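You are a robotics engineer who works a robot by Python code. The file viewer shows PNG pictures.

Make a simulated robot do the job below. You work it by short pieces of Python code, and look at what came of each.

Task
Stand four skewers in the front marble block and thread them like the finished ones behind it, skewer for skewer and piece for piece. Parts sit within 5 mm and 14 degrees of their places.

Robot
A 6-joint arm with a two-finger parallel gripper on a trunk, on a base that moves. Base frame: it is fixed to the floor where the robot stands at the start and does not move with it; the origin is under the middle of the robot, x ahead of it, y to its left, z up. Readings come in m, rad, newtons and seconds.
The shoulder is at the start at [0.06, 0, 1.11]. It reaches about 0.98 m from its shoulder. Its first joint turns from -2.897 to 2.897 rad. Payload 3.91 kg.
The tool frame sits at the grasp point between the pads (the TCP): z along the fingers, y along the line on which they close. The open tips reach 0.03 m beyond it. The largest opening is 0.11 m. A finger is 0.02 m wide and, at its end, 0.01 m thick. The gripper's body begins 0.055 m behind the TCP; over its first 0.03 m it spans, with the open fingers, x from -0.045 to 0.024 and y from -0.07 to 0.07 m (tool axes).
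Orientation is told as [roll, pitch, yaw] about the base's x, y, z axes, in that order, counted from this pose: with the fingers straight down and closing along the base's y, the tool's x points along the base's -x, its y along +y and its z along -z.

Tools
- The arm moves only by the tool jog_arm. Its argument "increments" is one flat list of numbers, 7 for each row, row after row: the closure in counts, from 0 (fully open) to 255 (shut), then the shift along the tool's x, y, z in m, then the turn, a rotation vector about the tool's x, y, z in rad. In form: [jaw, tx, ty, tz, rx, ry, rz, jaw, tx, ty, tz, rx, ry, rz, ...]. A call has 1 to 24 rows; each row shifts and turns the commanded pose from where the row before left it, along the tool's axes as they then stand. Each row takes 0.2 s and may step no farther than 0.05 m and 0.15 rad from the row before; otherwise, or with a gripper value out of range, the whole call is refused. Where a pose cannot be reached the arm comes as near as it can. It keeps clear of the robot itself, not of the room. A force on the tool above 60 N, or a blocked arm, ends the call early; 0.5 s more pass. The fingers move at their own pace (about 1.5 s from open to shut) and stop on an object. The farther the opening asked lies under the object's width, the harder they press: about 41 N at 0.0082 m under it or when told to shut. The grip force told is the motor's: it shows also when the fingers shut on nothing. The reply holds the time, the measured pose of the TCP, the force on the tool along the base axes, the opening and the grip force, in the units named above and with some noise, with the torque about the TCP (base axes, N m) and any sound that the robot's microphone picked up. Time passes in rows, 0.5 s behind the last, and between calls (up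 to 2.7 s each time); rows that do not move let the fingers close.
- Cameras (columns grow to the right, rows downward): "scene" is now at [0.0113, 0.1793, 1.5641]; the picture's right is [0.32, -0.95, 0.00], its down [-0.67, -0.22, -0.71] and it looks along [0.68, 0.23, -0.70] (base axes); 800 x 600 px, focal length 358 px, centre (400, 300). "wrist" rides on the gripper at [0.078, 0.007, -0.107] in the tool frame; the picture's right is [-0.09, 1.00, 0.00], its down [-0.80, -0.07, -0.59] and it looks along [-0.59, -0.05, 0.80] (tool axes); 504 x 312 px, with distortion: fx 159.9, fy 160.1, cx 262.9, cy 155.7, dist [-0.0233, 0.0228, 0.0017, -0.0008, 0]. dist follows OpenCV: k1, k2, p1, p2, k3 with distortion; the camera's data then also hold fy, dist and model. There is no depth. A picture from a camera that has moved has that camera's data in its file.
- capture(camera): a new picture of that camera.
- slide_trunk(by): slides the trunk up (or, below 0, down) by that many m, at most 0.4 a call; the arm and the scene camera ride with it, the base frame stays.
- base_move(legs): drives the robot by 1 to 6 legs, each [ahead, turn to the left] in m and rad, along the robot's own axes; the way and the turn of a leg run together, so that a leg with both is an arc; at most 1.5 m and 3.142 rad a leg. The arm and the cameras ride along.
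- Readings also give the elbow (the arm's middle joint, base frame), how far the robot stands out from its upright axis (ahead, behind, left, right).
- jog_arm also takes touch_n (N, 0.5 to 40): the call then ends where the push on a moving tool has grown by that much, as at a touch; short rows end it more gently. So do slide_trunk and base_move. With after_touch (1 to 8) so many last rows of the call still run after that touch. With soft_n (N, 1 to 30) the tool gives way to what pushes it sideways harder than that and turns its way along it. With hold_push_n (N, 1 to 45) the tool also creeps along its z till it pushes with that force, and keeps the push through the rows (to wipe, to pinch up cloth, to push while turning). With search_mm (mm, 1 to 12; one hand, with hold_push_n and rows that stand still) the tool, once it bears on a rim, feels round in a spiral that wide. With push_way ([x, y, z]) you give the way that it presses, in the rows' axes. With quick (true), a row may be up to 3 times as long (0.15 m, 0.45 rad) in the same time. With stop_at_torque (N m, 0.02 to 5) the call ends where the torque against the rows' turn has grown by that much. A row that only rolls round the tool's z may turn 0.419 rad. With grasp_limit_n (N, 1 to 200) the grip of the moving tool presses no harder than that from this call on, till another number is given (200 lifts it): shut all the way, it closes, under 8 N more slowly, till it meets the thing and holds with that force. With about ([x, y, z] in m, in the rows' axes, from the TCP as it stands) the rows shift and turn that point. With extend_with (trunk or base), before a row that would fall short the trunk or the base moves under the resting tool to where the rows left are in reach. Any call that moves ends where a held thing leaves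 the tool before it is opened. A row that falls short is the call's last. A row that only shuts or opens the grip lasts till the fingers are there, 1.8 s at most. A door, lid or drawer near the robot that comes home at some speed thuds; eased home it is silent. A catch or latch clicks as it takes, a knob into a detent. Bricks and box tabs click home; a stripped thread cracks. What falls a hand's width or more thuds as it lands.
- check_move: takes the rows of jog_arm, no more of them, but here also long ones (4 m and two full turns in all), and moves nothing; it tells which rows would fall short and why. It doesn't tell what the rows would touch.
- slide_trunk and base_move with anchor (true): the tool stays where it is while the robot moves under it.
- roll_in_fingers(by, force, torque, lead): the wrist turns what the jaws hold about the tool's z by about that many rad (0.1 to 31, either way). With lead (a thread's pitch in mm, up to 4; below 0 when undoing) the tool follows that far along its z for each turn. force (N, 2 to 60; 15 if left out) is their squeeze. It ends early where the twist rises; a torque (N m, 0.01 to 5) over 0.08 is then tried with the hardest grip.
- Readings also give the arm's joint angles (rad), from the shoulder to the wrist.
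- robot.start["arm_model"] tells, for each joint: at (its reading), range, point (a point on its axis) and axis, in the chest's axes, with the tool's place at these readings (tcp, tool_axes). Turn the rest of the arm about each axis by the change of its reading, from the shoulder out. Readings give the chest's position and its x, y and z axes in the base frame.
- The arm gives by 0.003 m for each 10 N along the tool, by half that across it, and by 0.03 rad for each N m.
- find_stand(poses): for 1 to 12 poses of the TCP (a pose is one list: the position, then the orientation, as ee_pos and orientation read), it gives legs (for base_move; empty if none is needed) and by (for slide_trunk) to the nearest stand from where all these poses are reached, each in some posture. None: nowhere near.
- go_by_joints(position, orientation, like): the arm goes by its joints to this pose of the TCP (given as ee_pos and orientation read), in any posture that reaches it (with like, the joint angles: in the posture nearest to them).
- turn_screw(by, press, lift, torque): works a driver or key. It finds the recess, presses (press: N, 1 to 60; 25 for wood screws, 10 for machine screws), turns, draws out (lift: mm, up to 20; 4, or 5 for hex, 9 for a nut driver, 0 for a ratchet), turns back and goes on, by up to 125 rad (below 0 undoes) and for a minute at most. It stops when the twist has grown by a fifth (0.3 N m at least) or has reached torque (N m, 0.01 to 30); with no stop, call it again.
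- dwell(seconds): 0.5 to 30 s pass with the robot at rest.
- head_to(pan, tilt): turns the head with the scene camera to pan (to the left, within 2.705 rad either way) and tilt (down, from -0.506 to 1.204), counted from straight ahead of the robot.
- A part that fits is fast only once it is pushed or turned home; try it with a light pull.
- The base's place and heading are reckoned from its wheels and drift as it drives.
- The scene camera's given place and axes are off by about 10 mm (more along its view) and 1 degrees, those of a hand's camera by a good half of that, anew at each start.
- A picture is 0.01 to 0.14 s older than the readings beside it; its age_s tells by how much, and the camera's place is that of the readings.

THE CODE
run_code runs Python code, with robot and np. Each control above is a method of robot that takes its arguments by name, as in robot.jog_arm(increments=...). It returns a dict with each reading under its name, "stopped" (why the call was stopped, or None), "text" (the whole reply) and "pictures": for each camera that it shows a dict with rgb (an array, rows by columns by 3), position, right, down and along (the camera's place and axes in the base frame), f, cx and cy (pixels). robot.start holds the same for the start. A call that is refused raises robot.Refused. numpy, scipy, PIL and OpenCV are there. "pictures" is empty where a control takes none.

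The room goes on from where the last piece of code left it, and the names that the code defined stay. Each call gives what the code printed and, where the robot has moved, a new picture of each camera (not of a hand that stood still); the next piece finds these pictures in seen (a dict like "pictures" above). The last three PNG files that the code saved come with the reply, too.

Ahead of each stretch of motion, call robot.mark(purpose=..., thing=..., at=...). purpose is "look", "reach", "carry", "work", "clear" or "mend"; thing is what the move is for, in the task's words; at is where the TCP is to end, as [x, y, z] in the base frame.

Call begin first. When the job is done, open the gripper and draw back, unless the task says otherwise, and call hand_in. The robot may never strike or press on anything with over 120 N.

Request:
begin()

```text
The code runs in /workdir/runs/start0.
clock: 0.0
ee_pos: [0.4319, -0.2347, 1.187]
orientation: [0.0, 0.002, 0.0]
wrist_force: [0.1, -0.4, -0.3]
moment: [-0.05, 0.01, -0.01]
finger_gap: 0.1099
grasp_force: 0.0
joint angles: [0.562, 0.117, 0.0, 1.857, 0.0, 1.168, -0.562]
elbow: [0.1313, -0.0469, 1.5044]
trunk travel left (down, up): [-0.535, 0.075]
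robot x, y, heading: [0.0007, -0.0017, -0.006]
stands out: [0.486, 0.26, 0.267, 0.304]
chest position: [0.0007, 0.0006, 1.1102]
chest axes: [[1.0, 0.0, -0.0001], [0.0, 1.0, 0.0], [0.0001, 0.0, 1.0]]
head pan, tilt: [0.323, 0.777]
at 0 s; pictures: scene, wrist
```

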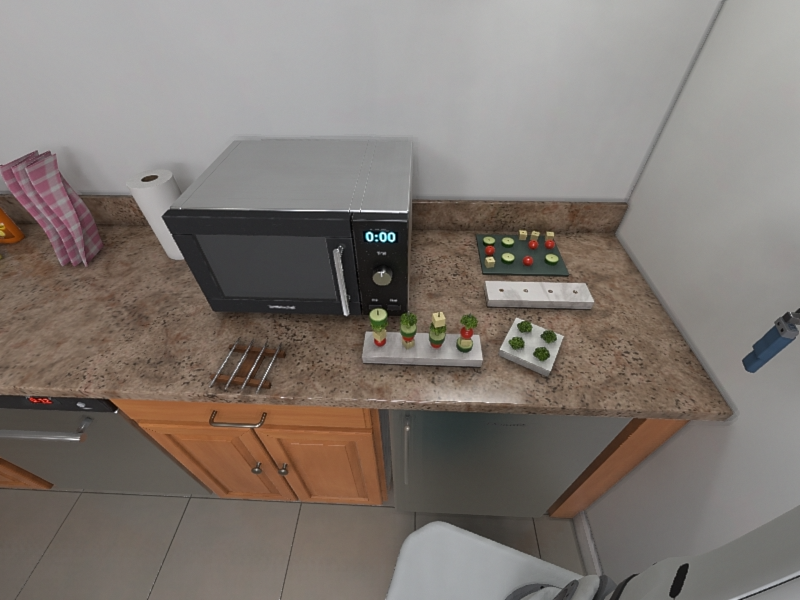

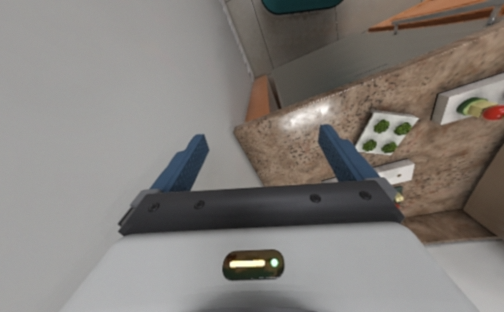

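```python
from PIL import Image
import cv2, json
print(robot.start.keys())
for k,v in robot.start.items():
    if k not in('pictures',): print(k, v)
for c,p in robot.start['pictures'].items():
    print(c,{k:(v if k!='rgb' else v.shape) for k,v in p.items()})
def crop(p,box,s,name):
    im=Image.fromarray(p['rgb'] if isinstance(p,dict) else p).crop(box)
    im=im.resize((im.width*s,im.height*s),Image.BICUBIC); im.save(name)
p=robot.start['pictures']['scene']
crop(p,(350,290,500,380),8,'a.png')
crop(p,(460,215,610,385),7,'b.png')
crop(p,(195,325,305,405),9,'c.png')
```

```text
dict_keys(['stopped', 'text', 'clock', 'ee_pos', 'orientation', 'wrist_force', 'moment', 'finger_gap', 'grasp_force', 'joint angles', 'elbow', 'trunk travel left (down, up)', 'robot x, y, heading', 'stands out', 'chest position', 'chest axes', 'head pan, tilt', 'pictures', 'arm_model'])
stopped None
text clock: 0.0
ee_pos: [0.4319, -0.2347, 1.187]
orientation: [0.0, 0.002, 0.0]
wrist_force: [0.1, -0.4, -0.3]
moment: [-0.05, 0.01, -0.01]
finger_gap: 0.1099
grasp_force: 0.0
joint angles: [0.562, 0.117, 0.0, 1.857, 0.0, 1.168, -0.562]
elbow: [0.1313, -0.0469, 1.5044]
trunk travel left (down, up): [-0.535, 0.075]
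robot x, y, heading: [0.0007, -0.0017, -0.006]
stands out: [0.486, 0.26, 0.267, 0.304]
chest position: [0.0007, 0.0006, 1.1102]
chest axes: [[1.0, 0.0, -0.0001], [0.0, 1.0, 0.0], [0.0001, 0.0, 1.0]]
head pan, tilt: [0.323, 0.777]
clock 0.0
ee_pos [0.4319, -0.2347, 1.187]
orientation [0.0, 0.002, 0.0]
wrist_force [0.1, -0.4, -0.3]
moment [-0.05, 0.01, -0.01]
finger_gap 0.1099
grasp_force 0.0
joint angles [0.562, 0.117, 0.0, 1.857, 0.0, 1.168, -0.562]
elbow [0.1313, -0.0469, 1.5044]
trunk travel left (down, up) [-0.535, 0.075]
robot x, y, heading [0.0007, -0.0017, -0.006]
stands out [0.486, 0.26, 0.267, 0.304]
chest position [0.0007, 0.0006, 1.1102]
chest axes [[1.0, 0.0, -0.0001], [0.0, 1.0, 0.0], [0.0001, 0.0, 1.0]]
head pan, tilt [0.323, 0.777]
arm_model {'at': [0.56287, 0.11624, 0.0, 1.85773, 0.0, 1.16763, -0.56269], 'range': [[-2.86234, 2.86234], [-1.46608, 2.05949], [0.0, 0.0], [0.03491, 2.56563], [-2.86234, 2.86234], [-2.00713, 2.00713], [-3.00197, 3.00197]], 'point': [[0.0599, 0.0, -0.1598], [0.0599, 0.0, 0.0002], [0.0717, -0.0074, 0.1193], [0.1309, -0.0448, 0.3931], [0.2355, -0.1108, 0.3814], [0.4313, -0.2343, 0.2827], [0.4313, -0.2343, 0.2127]], 'axis': [[0.0001, 0.0, -1.0], [0.5336, 0.8457, 0.0], [0.0, 0.0, 0.0], [0.5336, 0.8457, 0.0], [0.7779, -0.4908, -0.3923], [0.5336, 0.8458, 0.0], [0.0001, -0.0001, -1.0]], 'slides': [False, False, False, False, False, False, False], 'tcp': [0.4313, -0.2343, 0.0777], 'tool_axes': [[-1.0, 0.0001, -0.0001], [0.0001, 1.0, -0.0001], [0.0001, -0.0001, -1.0]]}
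scene {'position': array([0.0113, 0.1793, 1.5641]), 'right': array([ 0.317 , -0.9484,  0.    ]), 'down': array([-0.6653, -0.2223, -0.7127]), 'along': array([ 0.676 ,  0.2259, -0.7015]), 'f': 358.2, 'cx': 400.0, 'cy': 300.0, 'age_s': 0.028, 'rgb': (600, 800, 3)}
wrist {'position': array([ 0.3545, -0.2265,  1.2938]), 'right': array([ 8.87e-02,  9.96e-01, -1.00e-04]), 'down': array([ 0.7996, -0.071 ,  0.5962]), 'along': array([ 0.5939, -0.0529, -0.8027]), 'f': 159.9, 'cx': 262.9, 'cy': 155.7, 'fy': 160.1, 'dist': array([-0.0233,  0.0228,  0.0017, -0.0008,  0.    ]), 'model': 'radial', 'age_s': 0.039, 'rgb': (312, 504, 3)}
at 0 s; pictures: a.png, b.png, c.png
```

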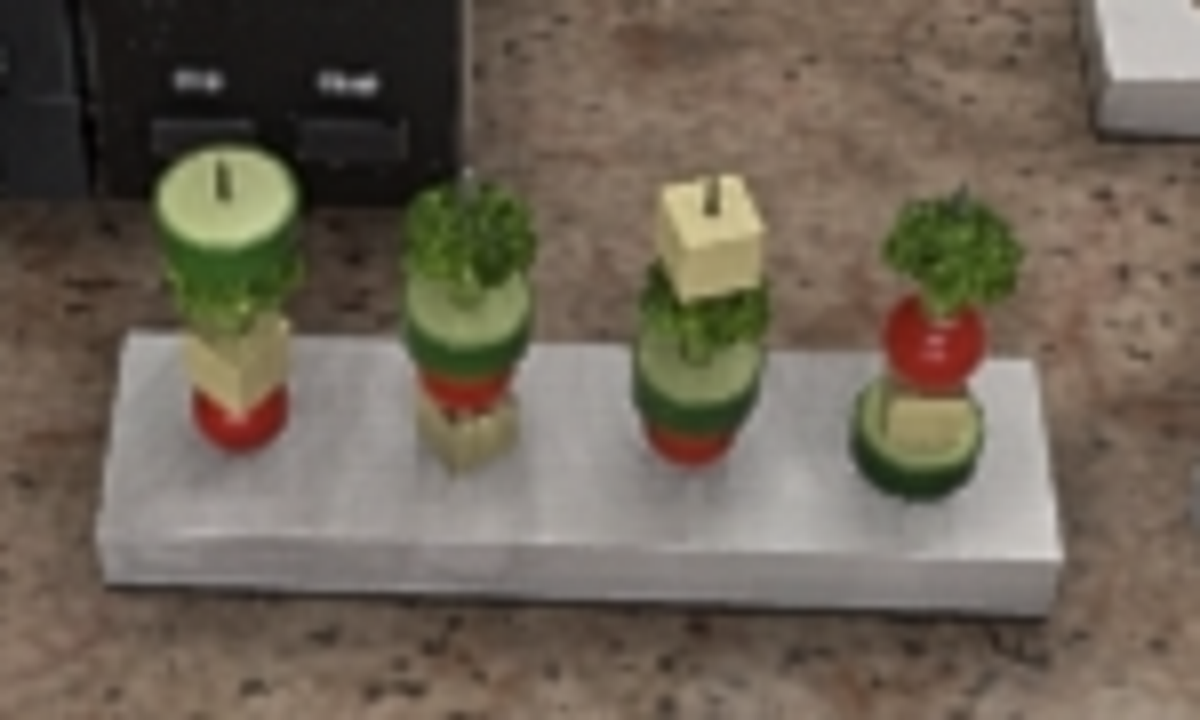

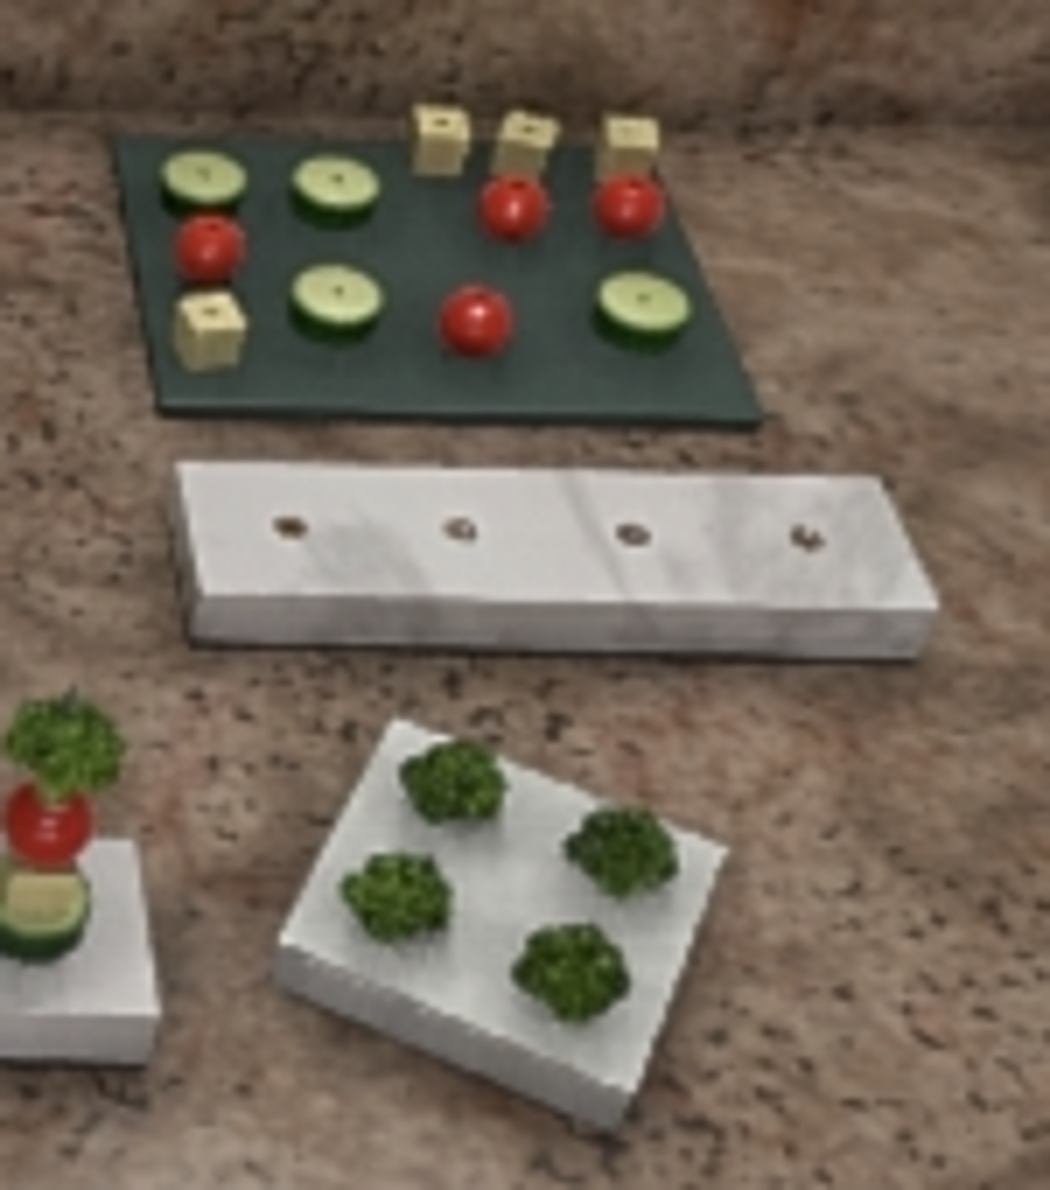

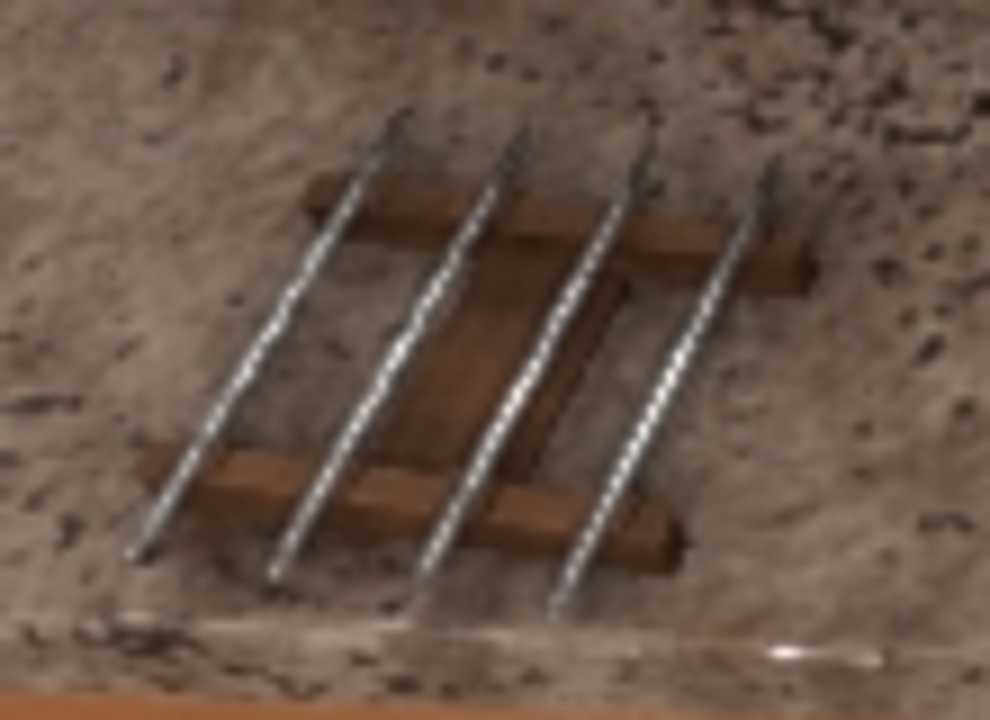

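```python
import datetime
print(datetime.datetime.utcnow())
def avgcap(cam,n=6):
    ps=[robot.capture(camera=cam) for i in range(n)]
    ps=[q['pictures'][cam] for q in ps]
    p=dict(ps[-1]); p['rgb']=np.mean([q['rgb'].astype(float) for q in ps],0).round().astype(np.uint8)
    for k in('position','right','down','along'): p[k]=np.mean([q[k] for q in ps],0)
    return p
r=robot.capture(camera='scene'); print(r.keys(), r['text'])
S0=avgcap('scene'); W0=avgcap('wrist')
crop(W0,(320,80,504,220),7,'a.png')
crop(S0,(350,290,500,380),8,'b.png')
crop(S0,(0,0,800,600),2,'c.png')
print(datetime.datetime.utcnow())
```

```text
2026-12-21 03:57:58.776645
dict_keys(['stopped', 'text', 'taken', 'pictures']) taken
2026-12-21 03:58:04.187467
at 0 s; pictures: a.png, b.png, c.png
```

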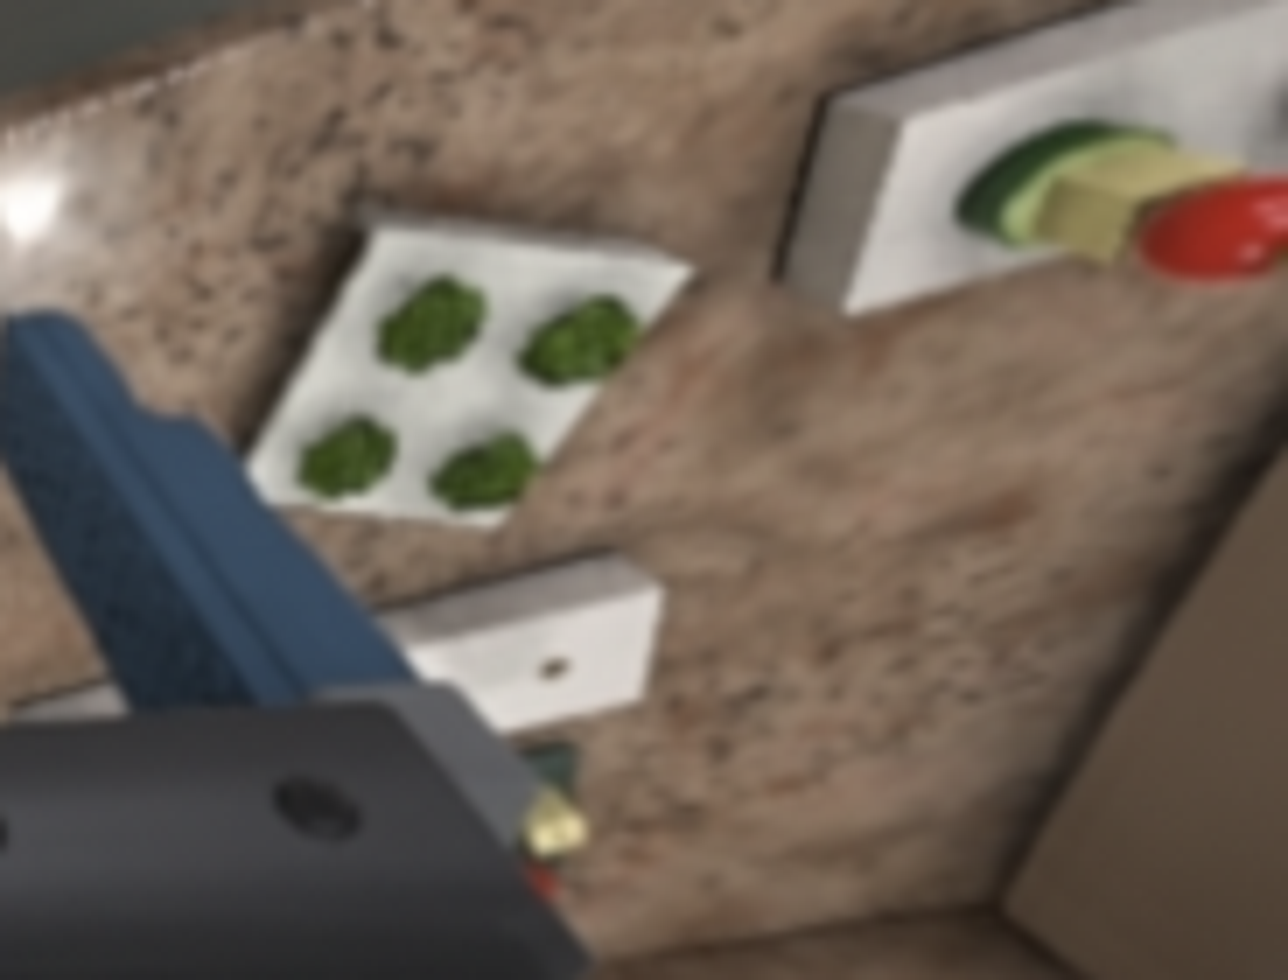

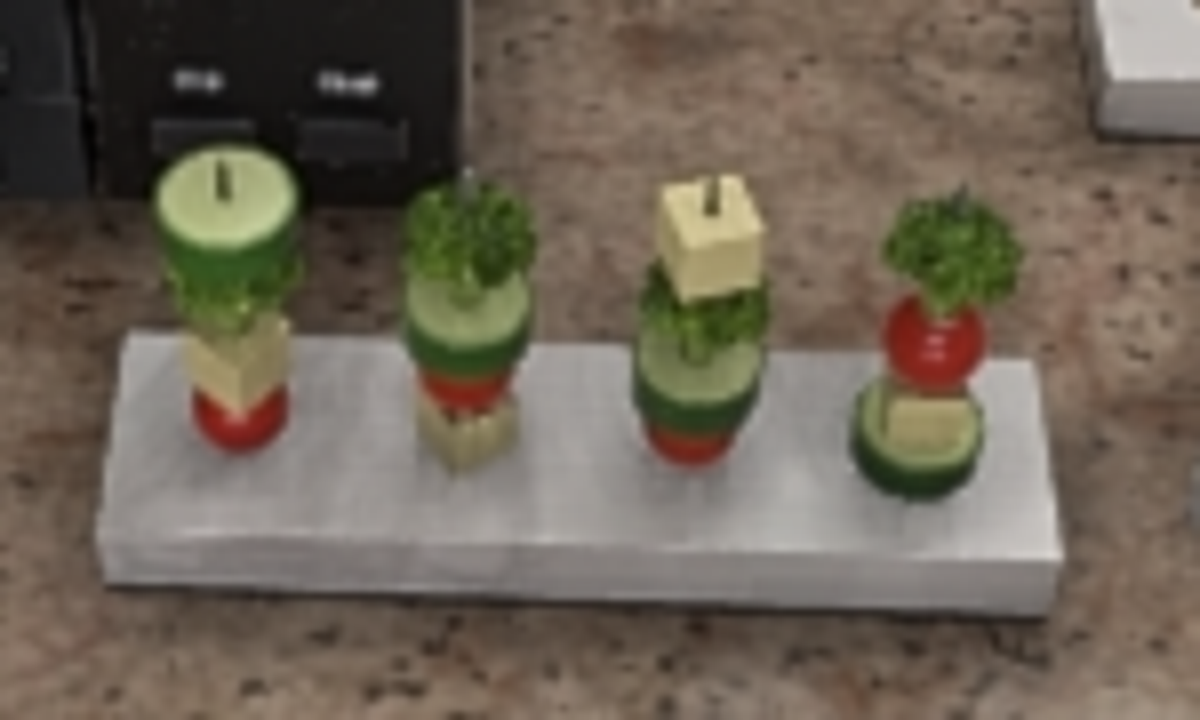

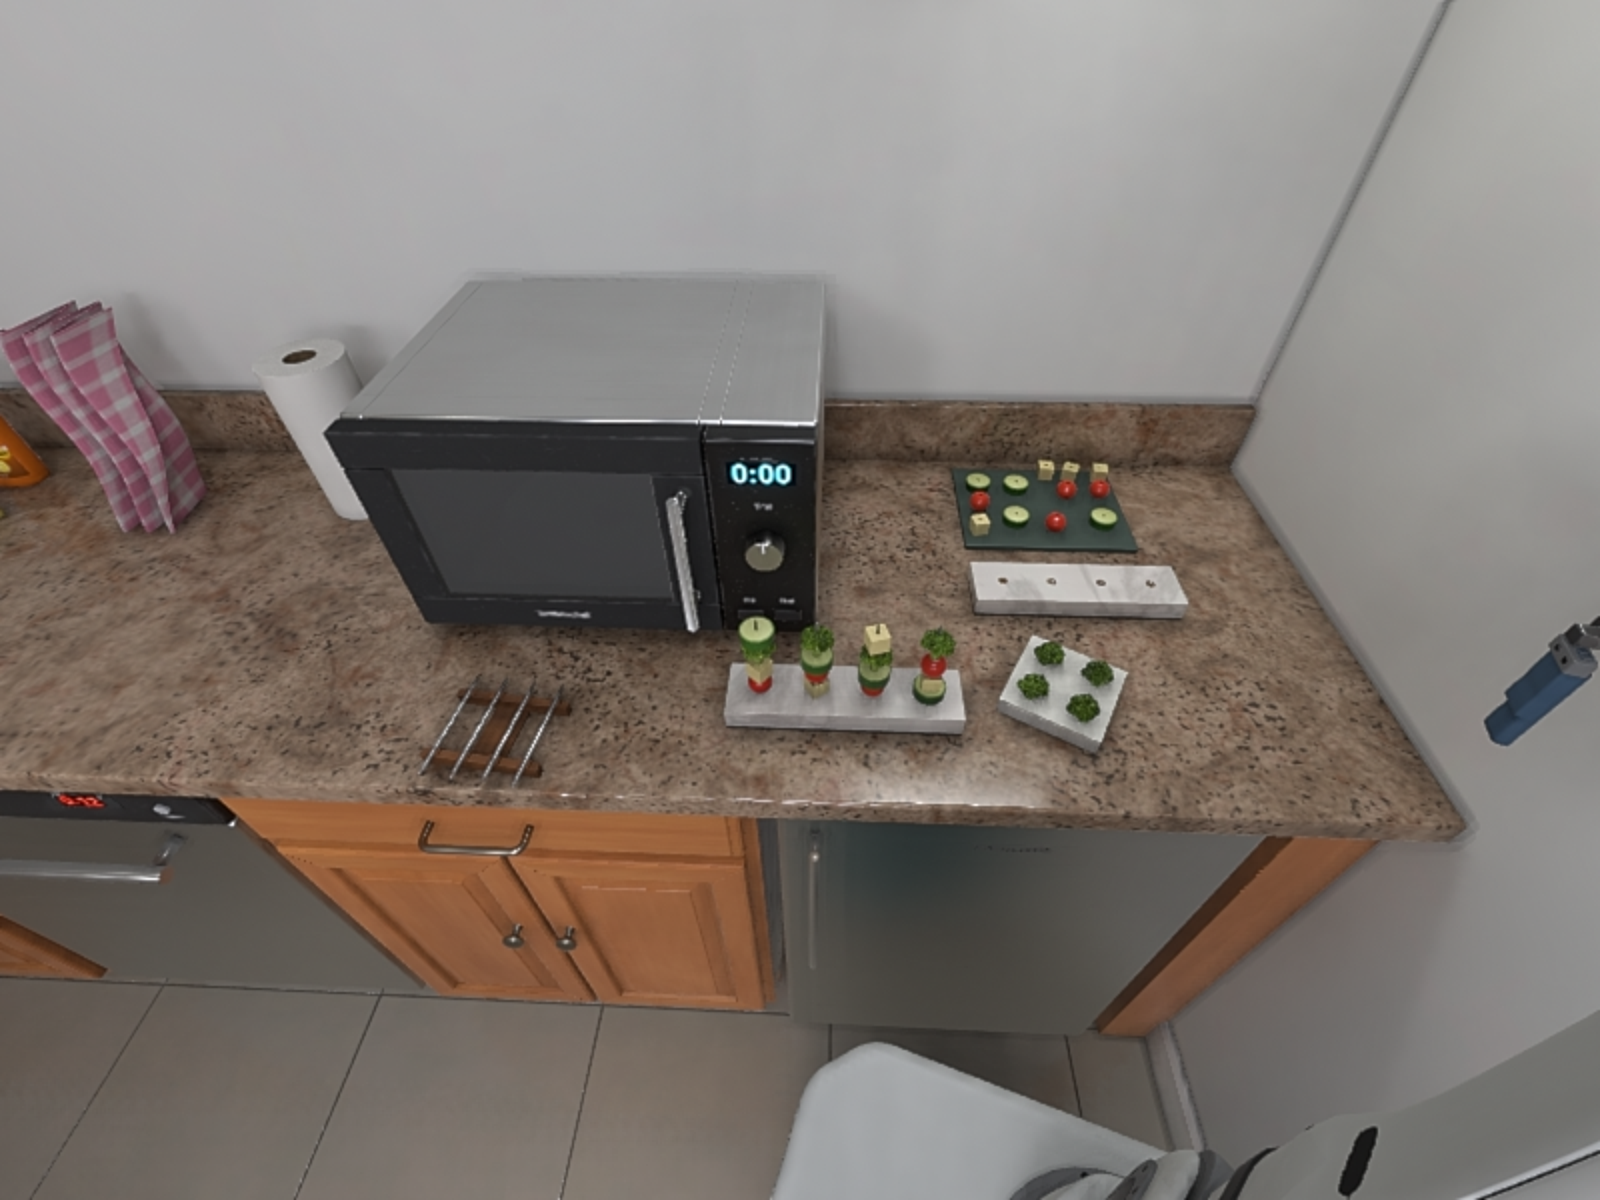

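```python
from scipy.spatial.transform import Rotation as Rot
def Kd(p):
    K=np.array([[p['f'],0,p['cx']],[0,p.get('fy',p['f']),p['cy']],[0,0,1.]])
    return K,np.array(p.get('dist',np.zeros(5)),float)
def Rc(p): return np.array([p['right'],p['down'],p['along']]).T
def ray(p,uv):
    K,d=Kd(p)
    n=cv2.undistortPoints(np.array([[uv]],float),K,d)[0,0]
    v=Rc(p)@np.array([n[0],n[1],1]); return v/np.linalg.norm(v)
def proj(p,X):
    X=np.atleast_2d(np.array(X,float))
    K,d=Kd(p); c=(X-p['position'])@Rc(p)
    x=c[:,0]/c[:,2]; y=c[:,1]/c[:,2]; r2=x*x+y*y
    k=1+d[0]*r2+d[1]*r2*r2+d[4]*r2**3
    xd=x*k+2*d[2]*x*y+d[3]*(r2+2*x*x); yd=y*k+d[2]*(r2+2*y*y)+2*d[3]*x*y
    return np.stack([K[0,0]*xd+K[0,2],K[1,1]*yd+K[1,2]],1)
def onz(p,uv,z):
    v=ray(p,uv); return p['position']+v*(z-p['position'][2])/v[2]
def tri(obs):
    A=np.zeros((3,3));b=np.zeros(3)
    for p,uv in obs:
        v=ray(p,uv);M=np.eye(3)-np.outer(v,v);A+=M;b+=M@p['position']
    X=np.linalg.solve(A,b)
    return X,[np.round(proj(p,X)[0]-uv,1) for p,uv in obs]
def c2p(box,s,x,y): return np.array([box[0]+(x+.5)/s-.5,box[1]+(y+.5)/s-.5])
np.set_printoptions(precision=4,suppress=True,linewidth=150)
sb=lambda x,y:c2p((460,215),7,x,y); sa=lambda x,y:c2p((350,290),8,x,y); wa=lambda x,y:c2p((320,80),7,x,y); sc=lambda x,y:c2p((195,325),9,x,y)
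for n,a,b in [('holder FR',sb(637,1092),wa(375,230)),('holder FL',sb(280,940),wa(693,267)),('holder BL',sb(397,718),wa(500,523)),('blk FL',sb(200,597),wa(662,588)),('blk BL',sb(176,462),wa(641,695)),('hole1',sb(290,526),wa(553,667)),('ref FR',sa(1063,560),wa(903,121)),('ref BR',sa(1034,361),wa(846,315)),('ref FRbot',sa(1050,615),wa(828,100))]:
    print(n,*tri([(S0,a),(W0,b)]))
```

```text
holder FR [0.5166 0.0178 0.9363] [array([0. , 0.1]), array([0.1, 0.2])]
holder FL [0.5385 0.1259 0.9384] [array([-0. ,  0.1]), array([0. , 0.1])]
holder BL [0.6415 0.101  0.9423] [array([-0. ,  0.4]), array([0.1, 0.4])]
blk FL [0.6759 0.1728 0.9464] [array([ 0., -0.]), array([0., 0.])]
blk BL [0.7388 0.1919 0.9485] [array([-0.2,  0.8]), array([0.3, 0.8])]
hole1 [0.718  0.1475 0.9484] [array([-0.1,  0.7]), array([0.2, 0.6])]
ref FR [0.4932 0.157  0.9441] [array([0. , 0.3]), array([0.1, 0.3])]
ref BR [0.5574 0.1758 0.946 ] [array([-0. ,  0.1]), array([0.1, 0.2])]
ref FRbot [0.4929 0.1566 0.9202] [array([0. , 0.2]), array([0.1, 0.2])]
at 0 s; pictures: none, as the robot has not moved
```

```python
def topview(p,z,x0,x1,y0,y1,res,name=None,grid=0.05):
    xs=np.arange(x1,x0,-res); ys=np.arange(y1,y0,-res)
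    X,Y=np.meshgrid(xs,ys,indexing='ij')
    uv=proj(p,np.stack([X.ravel(),Y.ravel(),np.full(X.size,z)],1)).reshape(X.shape+(2,)).astype(np.float32)
    im=cv2.remap(p['rgb'],uv[...,0],uv[...,1],cv2.INTER_CUBIC)
    if grid:
        for x in np.arange(np.ceil(x0/grid)*grid,x1,grid):
            r=int((x1-x)/res); cv2.line(im,(0,r),(15,r),(255,255,0),1); cv2.putText(im,'%.2f'%x,(16,r+4),0,0.4,(255,255,0),1)
        for y in np.arange(np.ceil(y0/grid)*grid,y1,grid):
            c=int((y1-y)/res); cv2.line(im,(c,0),(c,15),(255,255,0),1); cv2.putText(im,'%.2f'%y,(c-14,28),0,0.4,(255,255,0),1)
    if name: Image.fromarray(im).save(name)
    return im
topview(S0,0.92,0.15,1.15,-0.45,0.95,0.001,'a.png');
for n,uv,z in [('h1',sb(290,526),.947),('h2',sb(460,529),.947),('h3',sb(633,534),.947),('h4',sb(808,539),.947),
 ('blkFL',sb(200,597),.947),('blkFR',sb(938,605),.947),('blkBL',sb(176,462),.947),('blkBR',sb(880,478),.947),
 ('refFL',sa(97,537),.945),('refFR',sa(1063,560),.945),('refBL',sa(128,334),.945),('refBR',sa(1034,361),.945),
 ('s1b',sc(133,556),.935),('s1t',sc(408,108),.935),('s2b',sc(273,578),.935),('s2t',sc(528,122),.935),('s3b',sc(415,590),.935),('s3t',sc(652,135),.935),('s4b',sc(553,610),.935),('s4t',sc(777,155),.935),
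 ('ctrFR',(731,415),.92),('ctrBR',(616,233),.92),('ctrF',(300,402),.92),('mwFR',(407,316),.92),('mwFL',(214,312),.92)]:
    print(n,onz(S0,uv,z))
```

```text
h1 [0.7221 0.1475 0.947 ]
h2 [0.74   0.0891 0.947 ]
h3 [0.757  0.0298 0.947 ]
h4 [ 0.7742 -0.03    0.947 ]
blkFL [0.6751 0.1728 0.947 ]
blkFR [ 0.7529 -0.0727  0.947 ]
blkBL [0.744 0.192 0.947]
blkBR [ 0.8174 -0.0556  0.947 ]
refFL [0.4194 0.4014 0.945 ]
refFR [0.4932 0.1572 0.945 ]
refBL [0.4874 0.4206 0.945 ]
refBR [0.5587 0.1758 0.945 ]
s1b [0.2612 0.6671 0.935 ]
s1t [0.3903 0.6889 0.935 ]
s2b [0.2664 0.6338 0.935 ]
s2t [0.396  0.6575 0.935 ]
s3b [0.2739 0.602  0.935 ]
s3t [0.4022 0.6256 0.935 ]
s4b [0.2793 0.5701 0.935 ]
s4t [0.4066 0.5925 0.935 ]
ctrFR [ 0.5343 -0.3205  0.92  ]
ctrBR [ 1.1354 -0.1658  0.92  ]
ctrF [0.2948 0.4836 0.92  ]
mwFR [0.5844 0.3527 0.92  ]
mwFL [0.4456 0.8106 0.92  ]
at 0 s; pictures: a.png
```

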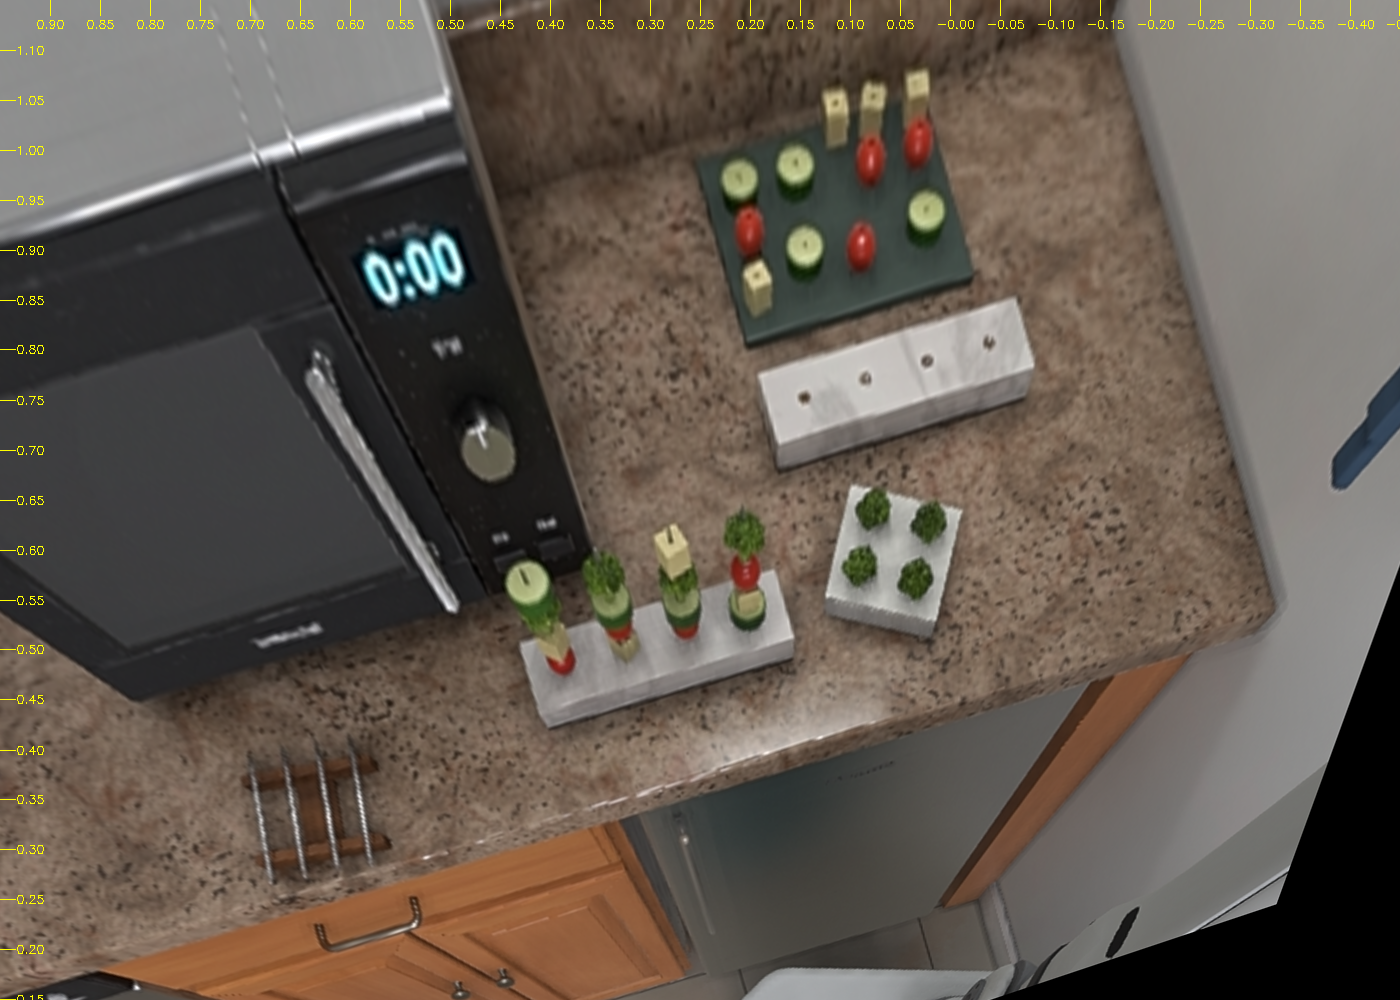

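```python
PHI=0.289
def Rz(a): return Rot.from_euler('z',a).as_matrix()
def toW(X): return Rz(-PHI)@np.array(X,float)
def toB(X): return Rz(PHI)@np.array(X,float)
items={'cuc1':(sb(204,175),.939),'cuc2':(sb(337,179),.939),'cuc3':(sb(338,292),.939),'cuc4':(sb(644,298),.939),
'tom1':(sb(209,248),.938),'tom2':(sb(514,207),.938),'tom3':(sb(629,205),.938),'tom4':(sb(476,321),.938),
'ch1':(sb(211,312),.949),'ch2':(sb(441,122),.949),'ch3':(sb(530,129),.949),'ch4':(sb(629,130),.949),
'br1':(sb(453,782),.952),'br2':(sb(622,852),.952),'br3':(sb(397,897),.952),'br4':(sb(571,972),.952),
'h1':(sb(290,526),.947),'h2':(sb(460,529),.947),'h3':(sb(633,534),.947),'h4':(sb(808,539),.947),
's1b':(sc(133,556),.935),'s1t':(sc(408,108),.935),'s4b':(sc(553,610),.935),'s4t':(sc(777,155),.935),
'mwFR':((407,316),.92),'mwFL':((214,312),.92),'ctrFR':((731,415),.92),'ctrBR':((616,233),.92),'basecorner':((437,521),.3),'fridgebot':((470,514),.05),'cabbot':((300,500),.1),'fridgetop':((520,414),.86)}
P0={}
for k,(uv,z) in items.items():
    P0[k]=toW(onz(S0,uv,z)); print(k,P0[k])
for z in (0.2,0.25,0.3,0.35,0.4): print(z,onz(S0,(470,531),z),onz(S0,(560,566),z),onz(S0,(398,560),z))
# ref skewer tips: vertical over block centre line
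refc=[toW(onz(S0,sa(*q),.945)) for q in [(97,537),(1063,560),(128,334),(1034,361)]]
uc=np.mean([q[0] for q in refc]); print('ref u',uc,refc)
def onu(p,uv,u):
    o=toW(p['position']);v=toW(ray(p,uv)); return o+v*(u-o[0])/v[0]
for q in [(222,158),(468,168),(716,176),(964,185),(226,197),(712,211),(241,403),(935,340)]: print(q,onu(S0,sa(*q),uc))
print('mw top',onu(S0,(410,213),.66),onu(S0,(164,213),.66))
am=robot.start['arm_model']
IDX=[0,1,3,4,5,6]
Q0=np.array(am['at']);PT=np.array(am['point']);AX=np.array(am['axis']);RNG=np.array(am['range'])
def fk(q7):
    R=np.eye(3);t=np.zeros(3);pts=[];axs=[]
    for i in IDX:
        a=AX[i]/np.linalg.norm(AX[i])
        pts.append(R@PT[i]+t);axs.append(R@a)
        Ri=Rot.from_rotvec(a*(q7[i]-Q0[i])).as_matrix()
        t=R@(PT[i]-Ri@PT[i])+t;R=R@Ri
    return R@np.array(am['tcp'])+t,R@Rot.from_matrix(np.array(am['tool_axes']).T).as_matrix(),np.array(pts),np.array(axs)
def ik(p,R,q,it=60):
    q=np.array(q,float)
    for k in range(it):
        t,Rq,pts,axs=fk(q)
        e=np.r_[p-t,0.3*Rot.from_matrix(R@Rq.T).as_rotvec()]
        if np.linalg.norm(e)<1e-5:break
        J=np.r_[np.cross(axs,t-pts).T,0.3*axs.T]
        d=J.T@np.linalg.solve(J@J.T+1e-5*np.eye(6),e)
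        d*=min(1,0.3/np.abs(d).max()); q[IDX]+=d
    return q,np.linalg.norm(e)
print(fk(np.zeros(7)))
```

```text
cuc1 [ 0.9641 -0.0676  0.939 ]
cuc2 [ 0.9631 -0.1241  0.939 ]
cuc3 [ 0.8838 -0.1103  0.939 ]
cuc4 [ 0.884  -0.2333  0.939 ]
tom1 [ 0.9133 -0.0626  0.938 ]
tom2 [ 0.9466 -0.1957  0.938 ]
tom3 [ 0.9496 -0.2447  0.938 ]
tom4 [ 0.868  -0.1626  0.938 ]
ch1 [ 0.8561 -0.0533  0.949 ]
ch2 [ 0.9929 -0.1721  0.949 ]
ch3 [ 0.9888 -0.2094  0.949 ]
ch4 [ 0.9894 -0.2519  0.949 ]
br1 [ 0.6081 -0.095   0.952 ]
br2 [ 0.5803 -0.142   0.952 ]
br3 [ 0.5597 -0.0675  0.952 ]
br4 [ 0.5325 -0.1143  0.952 ]
h1 [ 0.7342 -0.0645  0.947 ]
h2 [ 0.7347 -0.1255  0.947 ]
h3 [ 0.7341 -0.1872  0.947 ]
h4 [ 0.7336 -0.2494  0.947 ]
s1b [0.4405 0.565  0.935 ]
s1t [0.5704 0.5491 0.935 ]
s4b [0.4302 0.4668 0.935 ]
s4t [0.5586 0.4521 0.935 ]
mwFR [0.6607 0.1715 0.92  ]
mwFL [0.6581 0.65   0.92  ]
ctrFR [ 0.4208 -0.4594  0.92  ]
ctrBR [ 1.041  -0.4825  0.92  ]
basecorner [0.3757 0.0647 0.3   ]
fridgebot [ 0.465  -0.0804  0.05  ]
cabbot [0.4768 0.5545 0.1   ]
fridgetop [ 0.4415 -0.0729  0.86  ]
0.2 [0.3742 0.0585 0.2   ] [ 0.3699 -0.2228  0.2   ] [0.2254 0.2575 0.2   ]
0.25 [0.3609 0.063  0.25  ] [ 0.3568 -0.2081  0.25  ] [0.2176 0.2546 0.25  ]
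0.3 [0.3476 0.0674 0.3   ] [ 0.3436 -0.1933  0.3   ] [0.2097 0.2517 0.3   ]
0.35 [0.3343 0.0718 0.35  ] [ 0.3305 -0.1786  0.35  ] [0.2019 0.2489 0.35  ]
0.4 [0.321  0.0762 0.4   ] [ 0.3173 -0.1639  0.4   ] [0.194 0.246 0.4  ]
ref u 0.5516790411750672 [array([0.5164, 0.2652, 0.945 ]), array([0.5176, 0.0101, 0.945 ]), array([0.587 , 0.2642, 0.945 ]), array([0.5857, 0.0093, 0.945 ])]
(222, 158) [0.5517 0.2299 1.0545]
(468, 168) [0.5517 0.1691 1.0531]
(716, 176) [0.5517 0.108  1.0524]
(964, 185) [0.5517 0.047  1.0513]
(226, 197) [0.5517 0.2295 1.0405]
(712, 211) [0.5517 0.108  1.0397]
(241, 403) [0.5517 0.229  0.9592]
(935, 340) [0.5517 0.0465 0.9926]
mw top [0.66   0.1698 1.2064] [0.66   0.6468 1.1969]
(array([0.0599, 0.0001, 0.9752]), array([[ 1.    ,  0.0001, -0.0002],
       [-0.0001,  1.    ,  0.0001],
       [ 0.0002, -0.0001,  1.    ]]), array([[ 0.0599,  0.    , -0.1598],
       [ 0.0599,  0.    ,  0.0002],
       [ 0.0977,  0.    ,  0.4002],
       [ 0.0599,  0.    ,  0.5185],
       [ 0.0599,  0.0001,  0.7702],
       [ 0.0599,  0.0001,  0.8402]]), array([[ 0.0001,  0.    , -1.    ],
       [ 0.    ,  1.    , -0.0001],
       [ 0.    ,  1.    , -0.0001],
       [-0.    ,  0.0001,  1.    ],
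       [ 0.    ,  1.    , -0.0001],
       [-0.0002,  0.0001,  1.    ]]))
at 0 s; pictures: none, as the robot has not moved
```

```python
crop(W0,(200,0,504,140),4,'a.png')
crop(S0,(360,390,760,600),3,'b.png')
for uv in [(266,8),(275,14),(300,12),(330,8),(340,2)]:
    print(uv,[onz(W0,uv,z) for z in (0.1,0.25,0.4)])
ps=[[*toB([0.99,-0.25,0.95]),0,-0.6,PHI],[*toB([0.52,0.55,0.96]),0,0,PHI]]
print(robot.find_stand(poses=ps))
```

```text
(266, 8) [array([ 0.2245, -0.1973,  0.1   ]), array([ 0.2408, -0.2009,  0.25  ]), array([ 0.2571, -0.2046,  0.4   ])]
(275, 14) [array([ 0.2533, -0.1487,  0.1   ]), array([ 0.266 , -0.1584,  0.25  ]), array([ 0.2787, -0.1682,  0.4   ])]
(300, 12) [array([ 0.2577, -0.0089,  0.1   ]), array([ 0.2699, -0.0363,  0.25  ]), array([ 0.282 , -0.0636,  0.4   ])]
(330, 8) [array([0.2574, 0.1549, 0.1   ]), array([0.2696, 0.107 , 0.25  ]), array([0.2818, 0.0591, 0.4   ])]
(340, 2) [array([0.2394, 0.2043, 0.1   ]), array([0.2538, 0.1502, 0.25  ]), array([0.2683, 0.0961, 0.4   ])]
{'stopped': None, 'text': 'legs: [[0.0, 0.464], [0.1677, 0.0], [0.0, -0.202]]\nby: 0.0', 'legs': [[0.0, 0.464], [0.1677, 0.0], [0.0, -0.202]], 'by': 0.0, 'pictures': {}}
at 0 s; pictures: scene, wrist, a.png, b.png
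```

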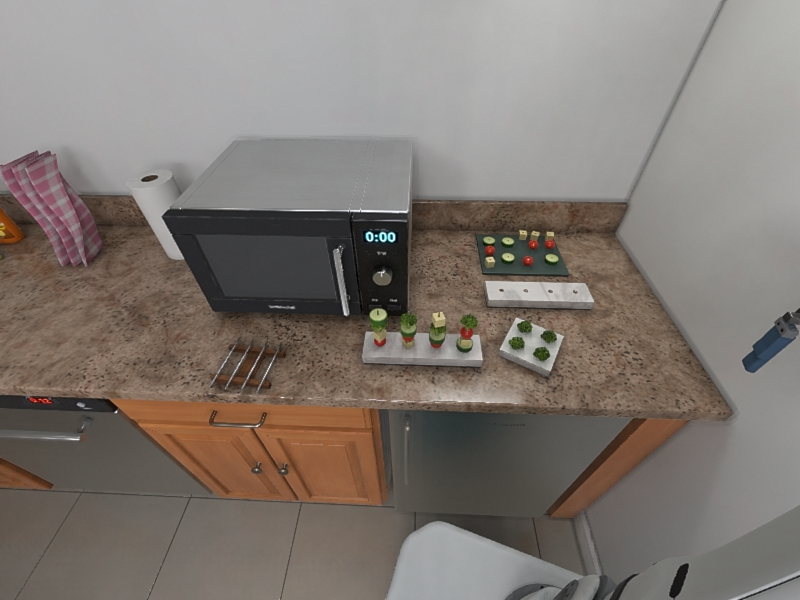

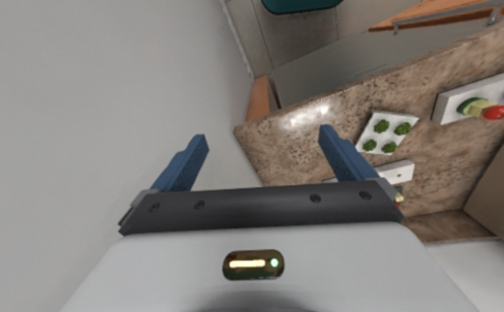

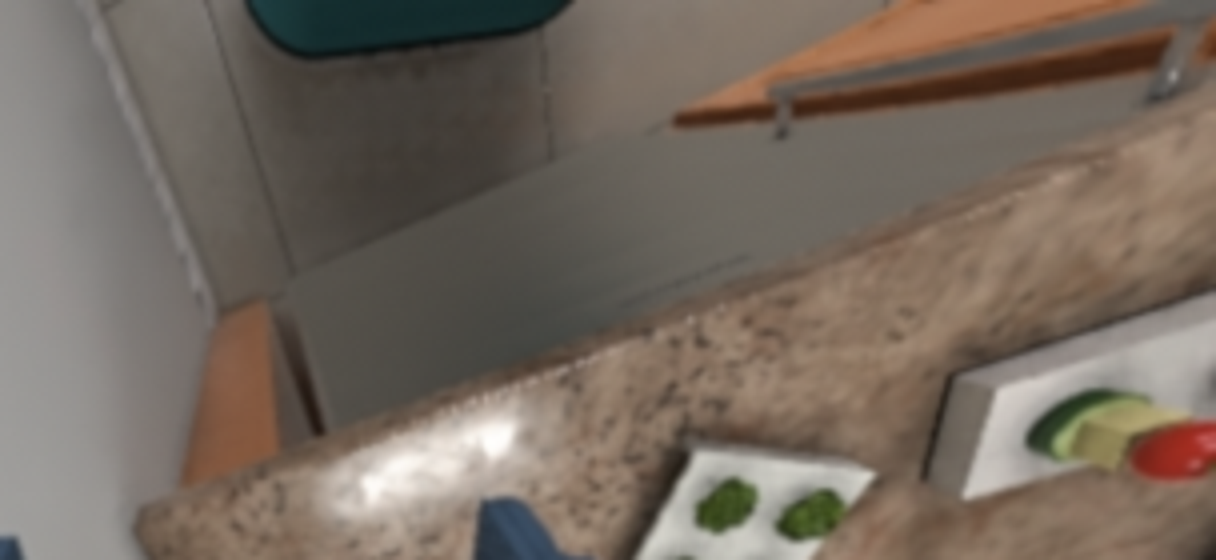

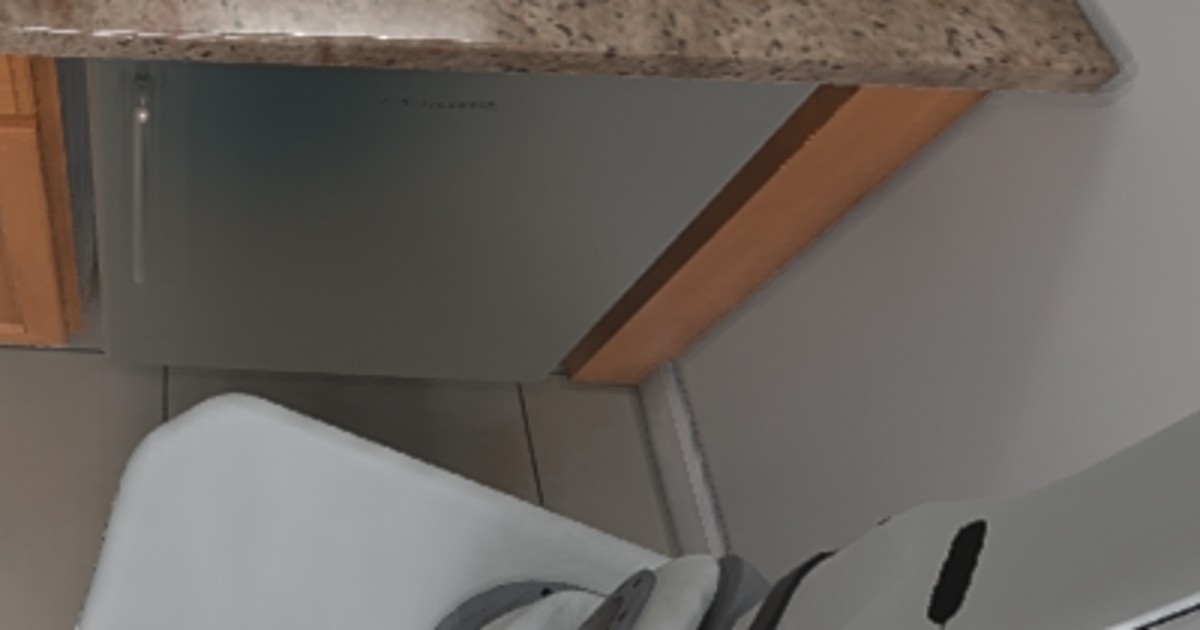

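```python
D=np.deg2rad
def Rh(psi,th):  # hand in counter frame: azimuth psi, tilt th (deg), camera on the upper side
    p,t=D(psi),D(th)
    z=np.array([np.sin(t)*np.cos(p),np.sin(t)*np.sin(p),-np.cos(t)]);x=np.array([np.cos(t)*np.cos(p),np.cos(t)*np.sin(p),np.sin(t)])
    return np.array([x,np.cross(z,x),z]).T
def allik(p,R):
    out=[]
    az=np.arctan2(p[1],p[0]-.06)
    for j5,j6 in((0,.8),(1.5,.8),(-1.5,.8),(0,-.8),(1.5,-.8),(-1.5,-.8)):
        q,e=ik(p,R,[-az,.5,0,1.6,j5,j6,0],100)
        if e>1e-4: continue
        q=(q+np.pi)%(2*np.pi)-np.pi
        if not any(np.abs(q-o).max()<1e-2 for o in out): out.append(q)
    return out
def okq(q,m=0.0): return bool(np.all((q[IDX]>RNG[IDX,0]+m)&(q[IDX]<RNG[IDX,1]-m)))
tests=[('rack1',[.52,.555,.96],-7,0),('rack4',[.51,.457,.96],-7,0),('ins1',[.71,-.0645,1.015],5,88),('ins4',[.71,-.25,1.015],0,88),('ins4',[.71,-.25,1.015],-12,88),
('th1',[.724,-.0645,.98],5,32),('th1hi',[.724,-.0645,1.10],5,32),('th4',[.724,-.25,.98],0,32),('ch4',[.98,-.252,.955],0,32),('cuc1',[.954,-.068,.955],10,32),('br4',[.523,-.114,.975],0,32),('br3',[.55,-.067,.975],10,32),('br4hi',[.523,-.114,1.08],0,32)]
for su,sz in((.12,1.11),(.145,1.11),(.12,1.18)):
    print('stand',su,sz)
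    for n,p,psi,th in tests:
        s=allik(np.array(p)-[su,-.018,sz],Rh(psi,th))
        print(' ',n,[(np.round(np.rad2deg(q[IDX])).astype(int).tolist(),okq(q)) for q in s if q[3]>0])
```

```text
stand 0.12 1.11
  rack1 [([-59, 51, 72, 0, 57, -114], True), ([-59, 51, 72, -180, -57, 66], False)]
  rack4 [([-55, 40, 94, 0, 46, -118], True), ([-55, 40, 94, -180, -46, 62], False)]
  ins1 [([11, 40, 139, 164, 87, 0], True), ([11, 40, 139, -16, -87, -180], False)]
  ins4 [([35, 42, 128, 144, 80, 6], True), ([36, 42, 128, -36, -80, -174], False)]
  ins4 [([30, 42, 131, 162, 81, 2], True), ([30, 42, 131, -18, -81, -178], False)]
  th1 [([7, 27, 122, 90, 6, 79], True), ([7, 27, 122, -90, -6, -100], True)]
  th1hi [([7, 14, 117, 21, 19, 150], True), ([7, 14, 117, -159, -19, -30], True)]
  th4 [([28, 32, 112, 63, 16, 93], True), ([28, 32, 112, -117, -16, -87], True)]
  ch4 [([19, 65, 50, 17, 36, 150], True), ([19, 65, 50, -163, -36, -30], True)]
  cuc1 [([6, 54, 71, 20, 25, 148], True), ([6, 54, 71, -160, -25, -32], True)]
  br4 [([22, 11, 153, 140, 18, 19], False), ([22, 11, 153, -40, -18, -161], False)]
  br3 [([14, 13, 150, 134, 18, 24], False), ([14, 13, 150, -46, -18, -156], False)]
  br4hi [([22, -7, 147, 49, 15, 113], False), ([22, -7, 147, -131, -15, -67], False)]
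stand 0.145 1.11
  rack1 [([-61, 49, 75, 0, 56, -112], True), ([-61, 49, 75, -180, -56, 68], False)]
  rack4 [([-57, 38, 97, 0, 45, -116], True), ([-57, 38, 97, -180, -45, 64], False)]
  ins1 [([12, 40, 143, 163, 90, -1], True), ([12, 40, 143, -17, -90, 179], False)]
  ins4 [([38, 42, 131, 142, 82, 5], True), ([38, 42, 131, -38, -82, -175], False)]
  ins4 [([32, 41, 134, 160, 84, 2], True), ([32, 41, 134, -20, -84, -178], False)]
  th1 [([8, 25, 126, 107, 7, 62], True), ([8, 25, 126, -73, -7, -118], True)]
  th1hi [([8, 11, 121, 23, 18, 147], True), ([8, 11, 121, -157, -18, -33], True)]
  th4 [([29, 30, 116, 70, 16, 85], True), ([29, 30, 116, -110, -16, -95], True)]
  ch4 [([19, 60, 59, 20, 32, 147], True), ([19, 60, 59, -160, -32, -33], True)]
  cuc1 [([6, 51, 78, 24, 22, 144], True), ([6, 51, 78, -156, -22, -36], True)]
  br4 [([25, 10, 156, 140, 20, 17], False), ([25, 10, 156, -40, -20, -163], False)]
  br3 [([16, 11, 154, 135, 19, 20], False), ([16, 11, 154, -45, -19, -159], False)]
  br4hi [([25, -11, 150, 50, 17, 110], False), ([25, -11, 150, -130, -17, -70], False)]
stand 0.12 1.18
  rack1 [([-59, 57, 72, 0, 51, -114], True), ([-59, 57, 72, -180, -51, 66], False)]
  rack4 [([-55, 46, 94, 0, 39, -118], True), ([-55, 46, 94, -180, -39, 62], False)]
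  ins1 [([11, 52, 135, 164, 95, -2], True), ([11, 52, 135, -16, -95, 178], False)]
  ins4 [([35, 53, 124, 144, 86, 2], True), ([36, 53, 124, -36, -86, -178], False)]
  ins4 [([30, 53, 127, 162, 88, 0], True), ([30, 53, 127, -18, -88, -180], False)]
  th1 [([7, 36, 122, 145, 11, 24], True), ([7, 36, 122, -35, -11, -156], True)]
  th1hi [([7, 21, 120, 43, 10, 127], True), ([7, 21, 120, -138, -10, -53], True)]
  th4 [([28, 40, 112, 93, 14, 63], True), ([28, 40, 112, -87, -14, -117], True)]
  ch4 [([19, 70, 49, 19, 31, 147], True), ([19, 70, 49, -161, -31, -33], True)]
  cuc1 [([6, 61, 71, 26, 20, 142], True), ([6, 61, 71, -154, -20, -38], True)]
  br4 [([22, 27, 153, 158, 32, 0], False), ([22, 27, 153, -22, -32, 180], False)]
  br3 [([14, 28, 150, 154, 30, 2], False), ([14, 28, 150, -26, -30, -178], False)]
  br4hi [([22, 4, 152, 117, 13, 43], False), ([22, 4, 152, -63, -13, -137], False)]
at 0 s; pictures: none, as the robot has not moved
```

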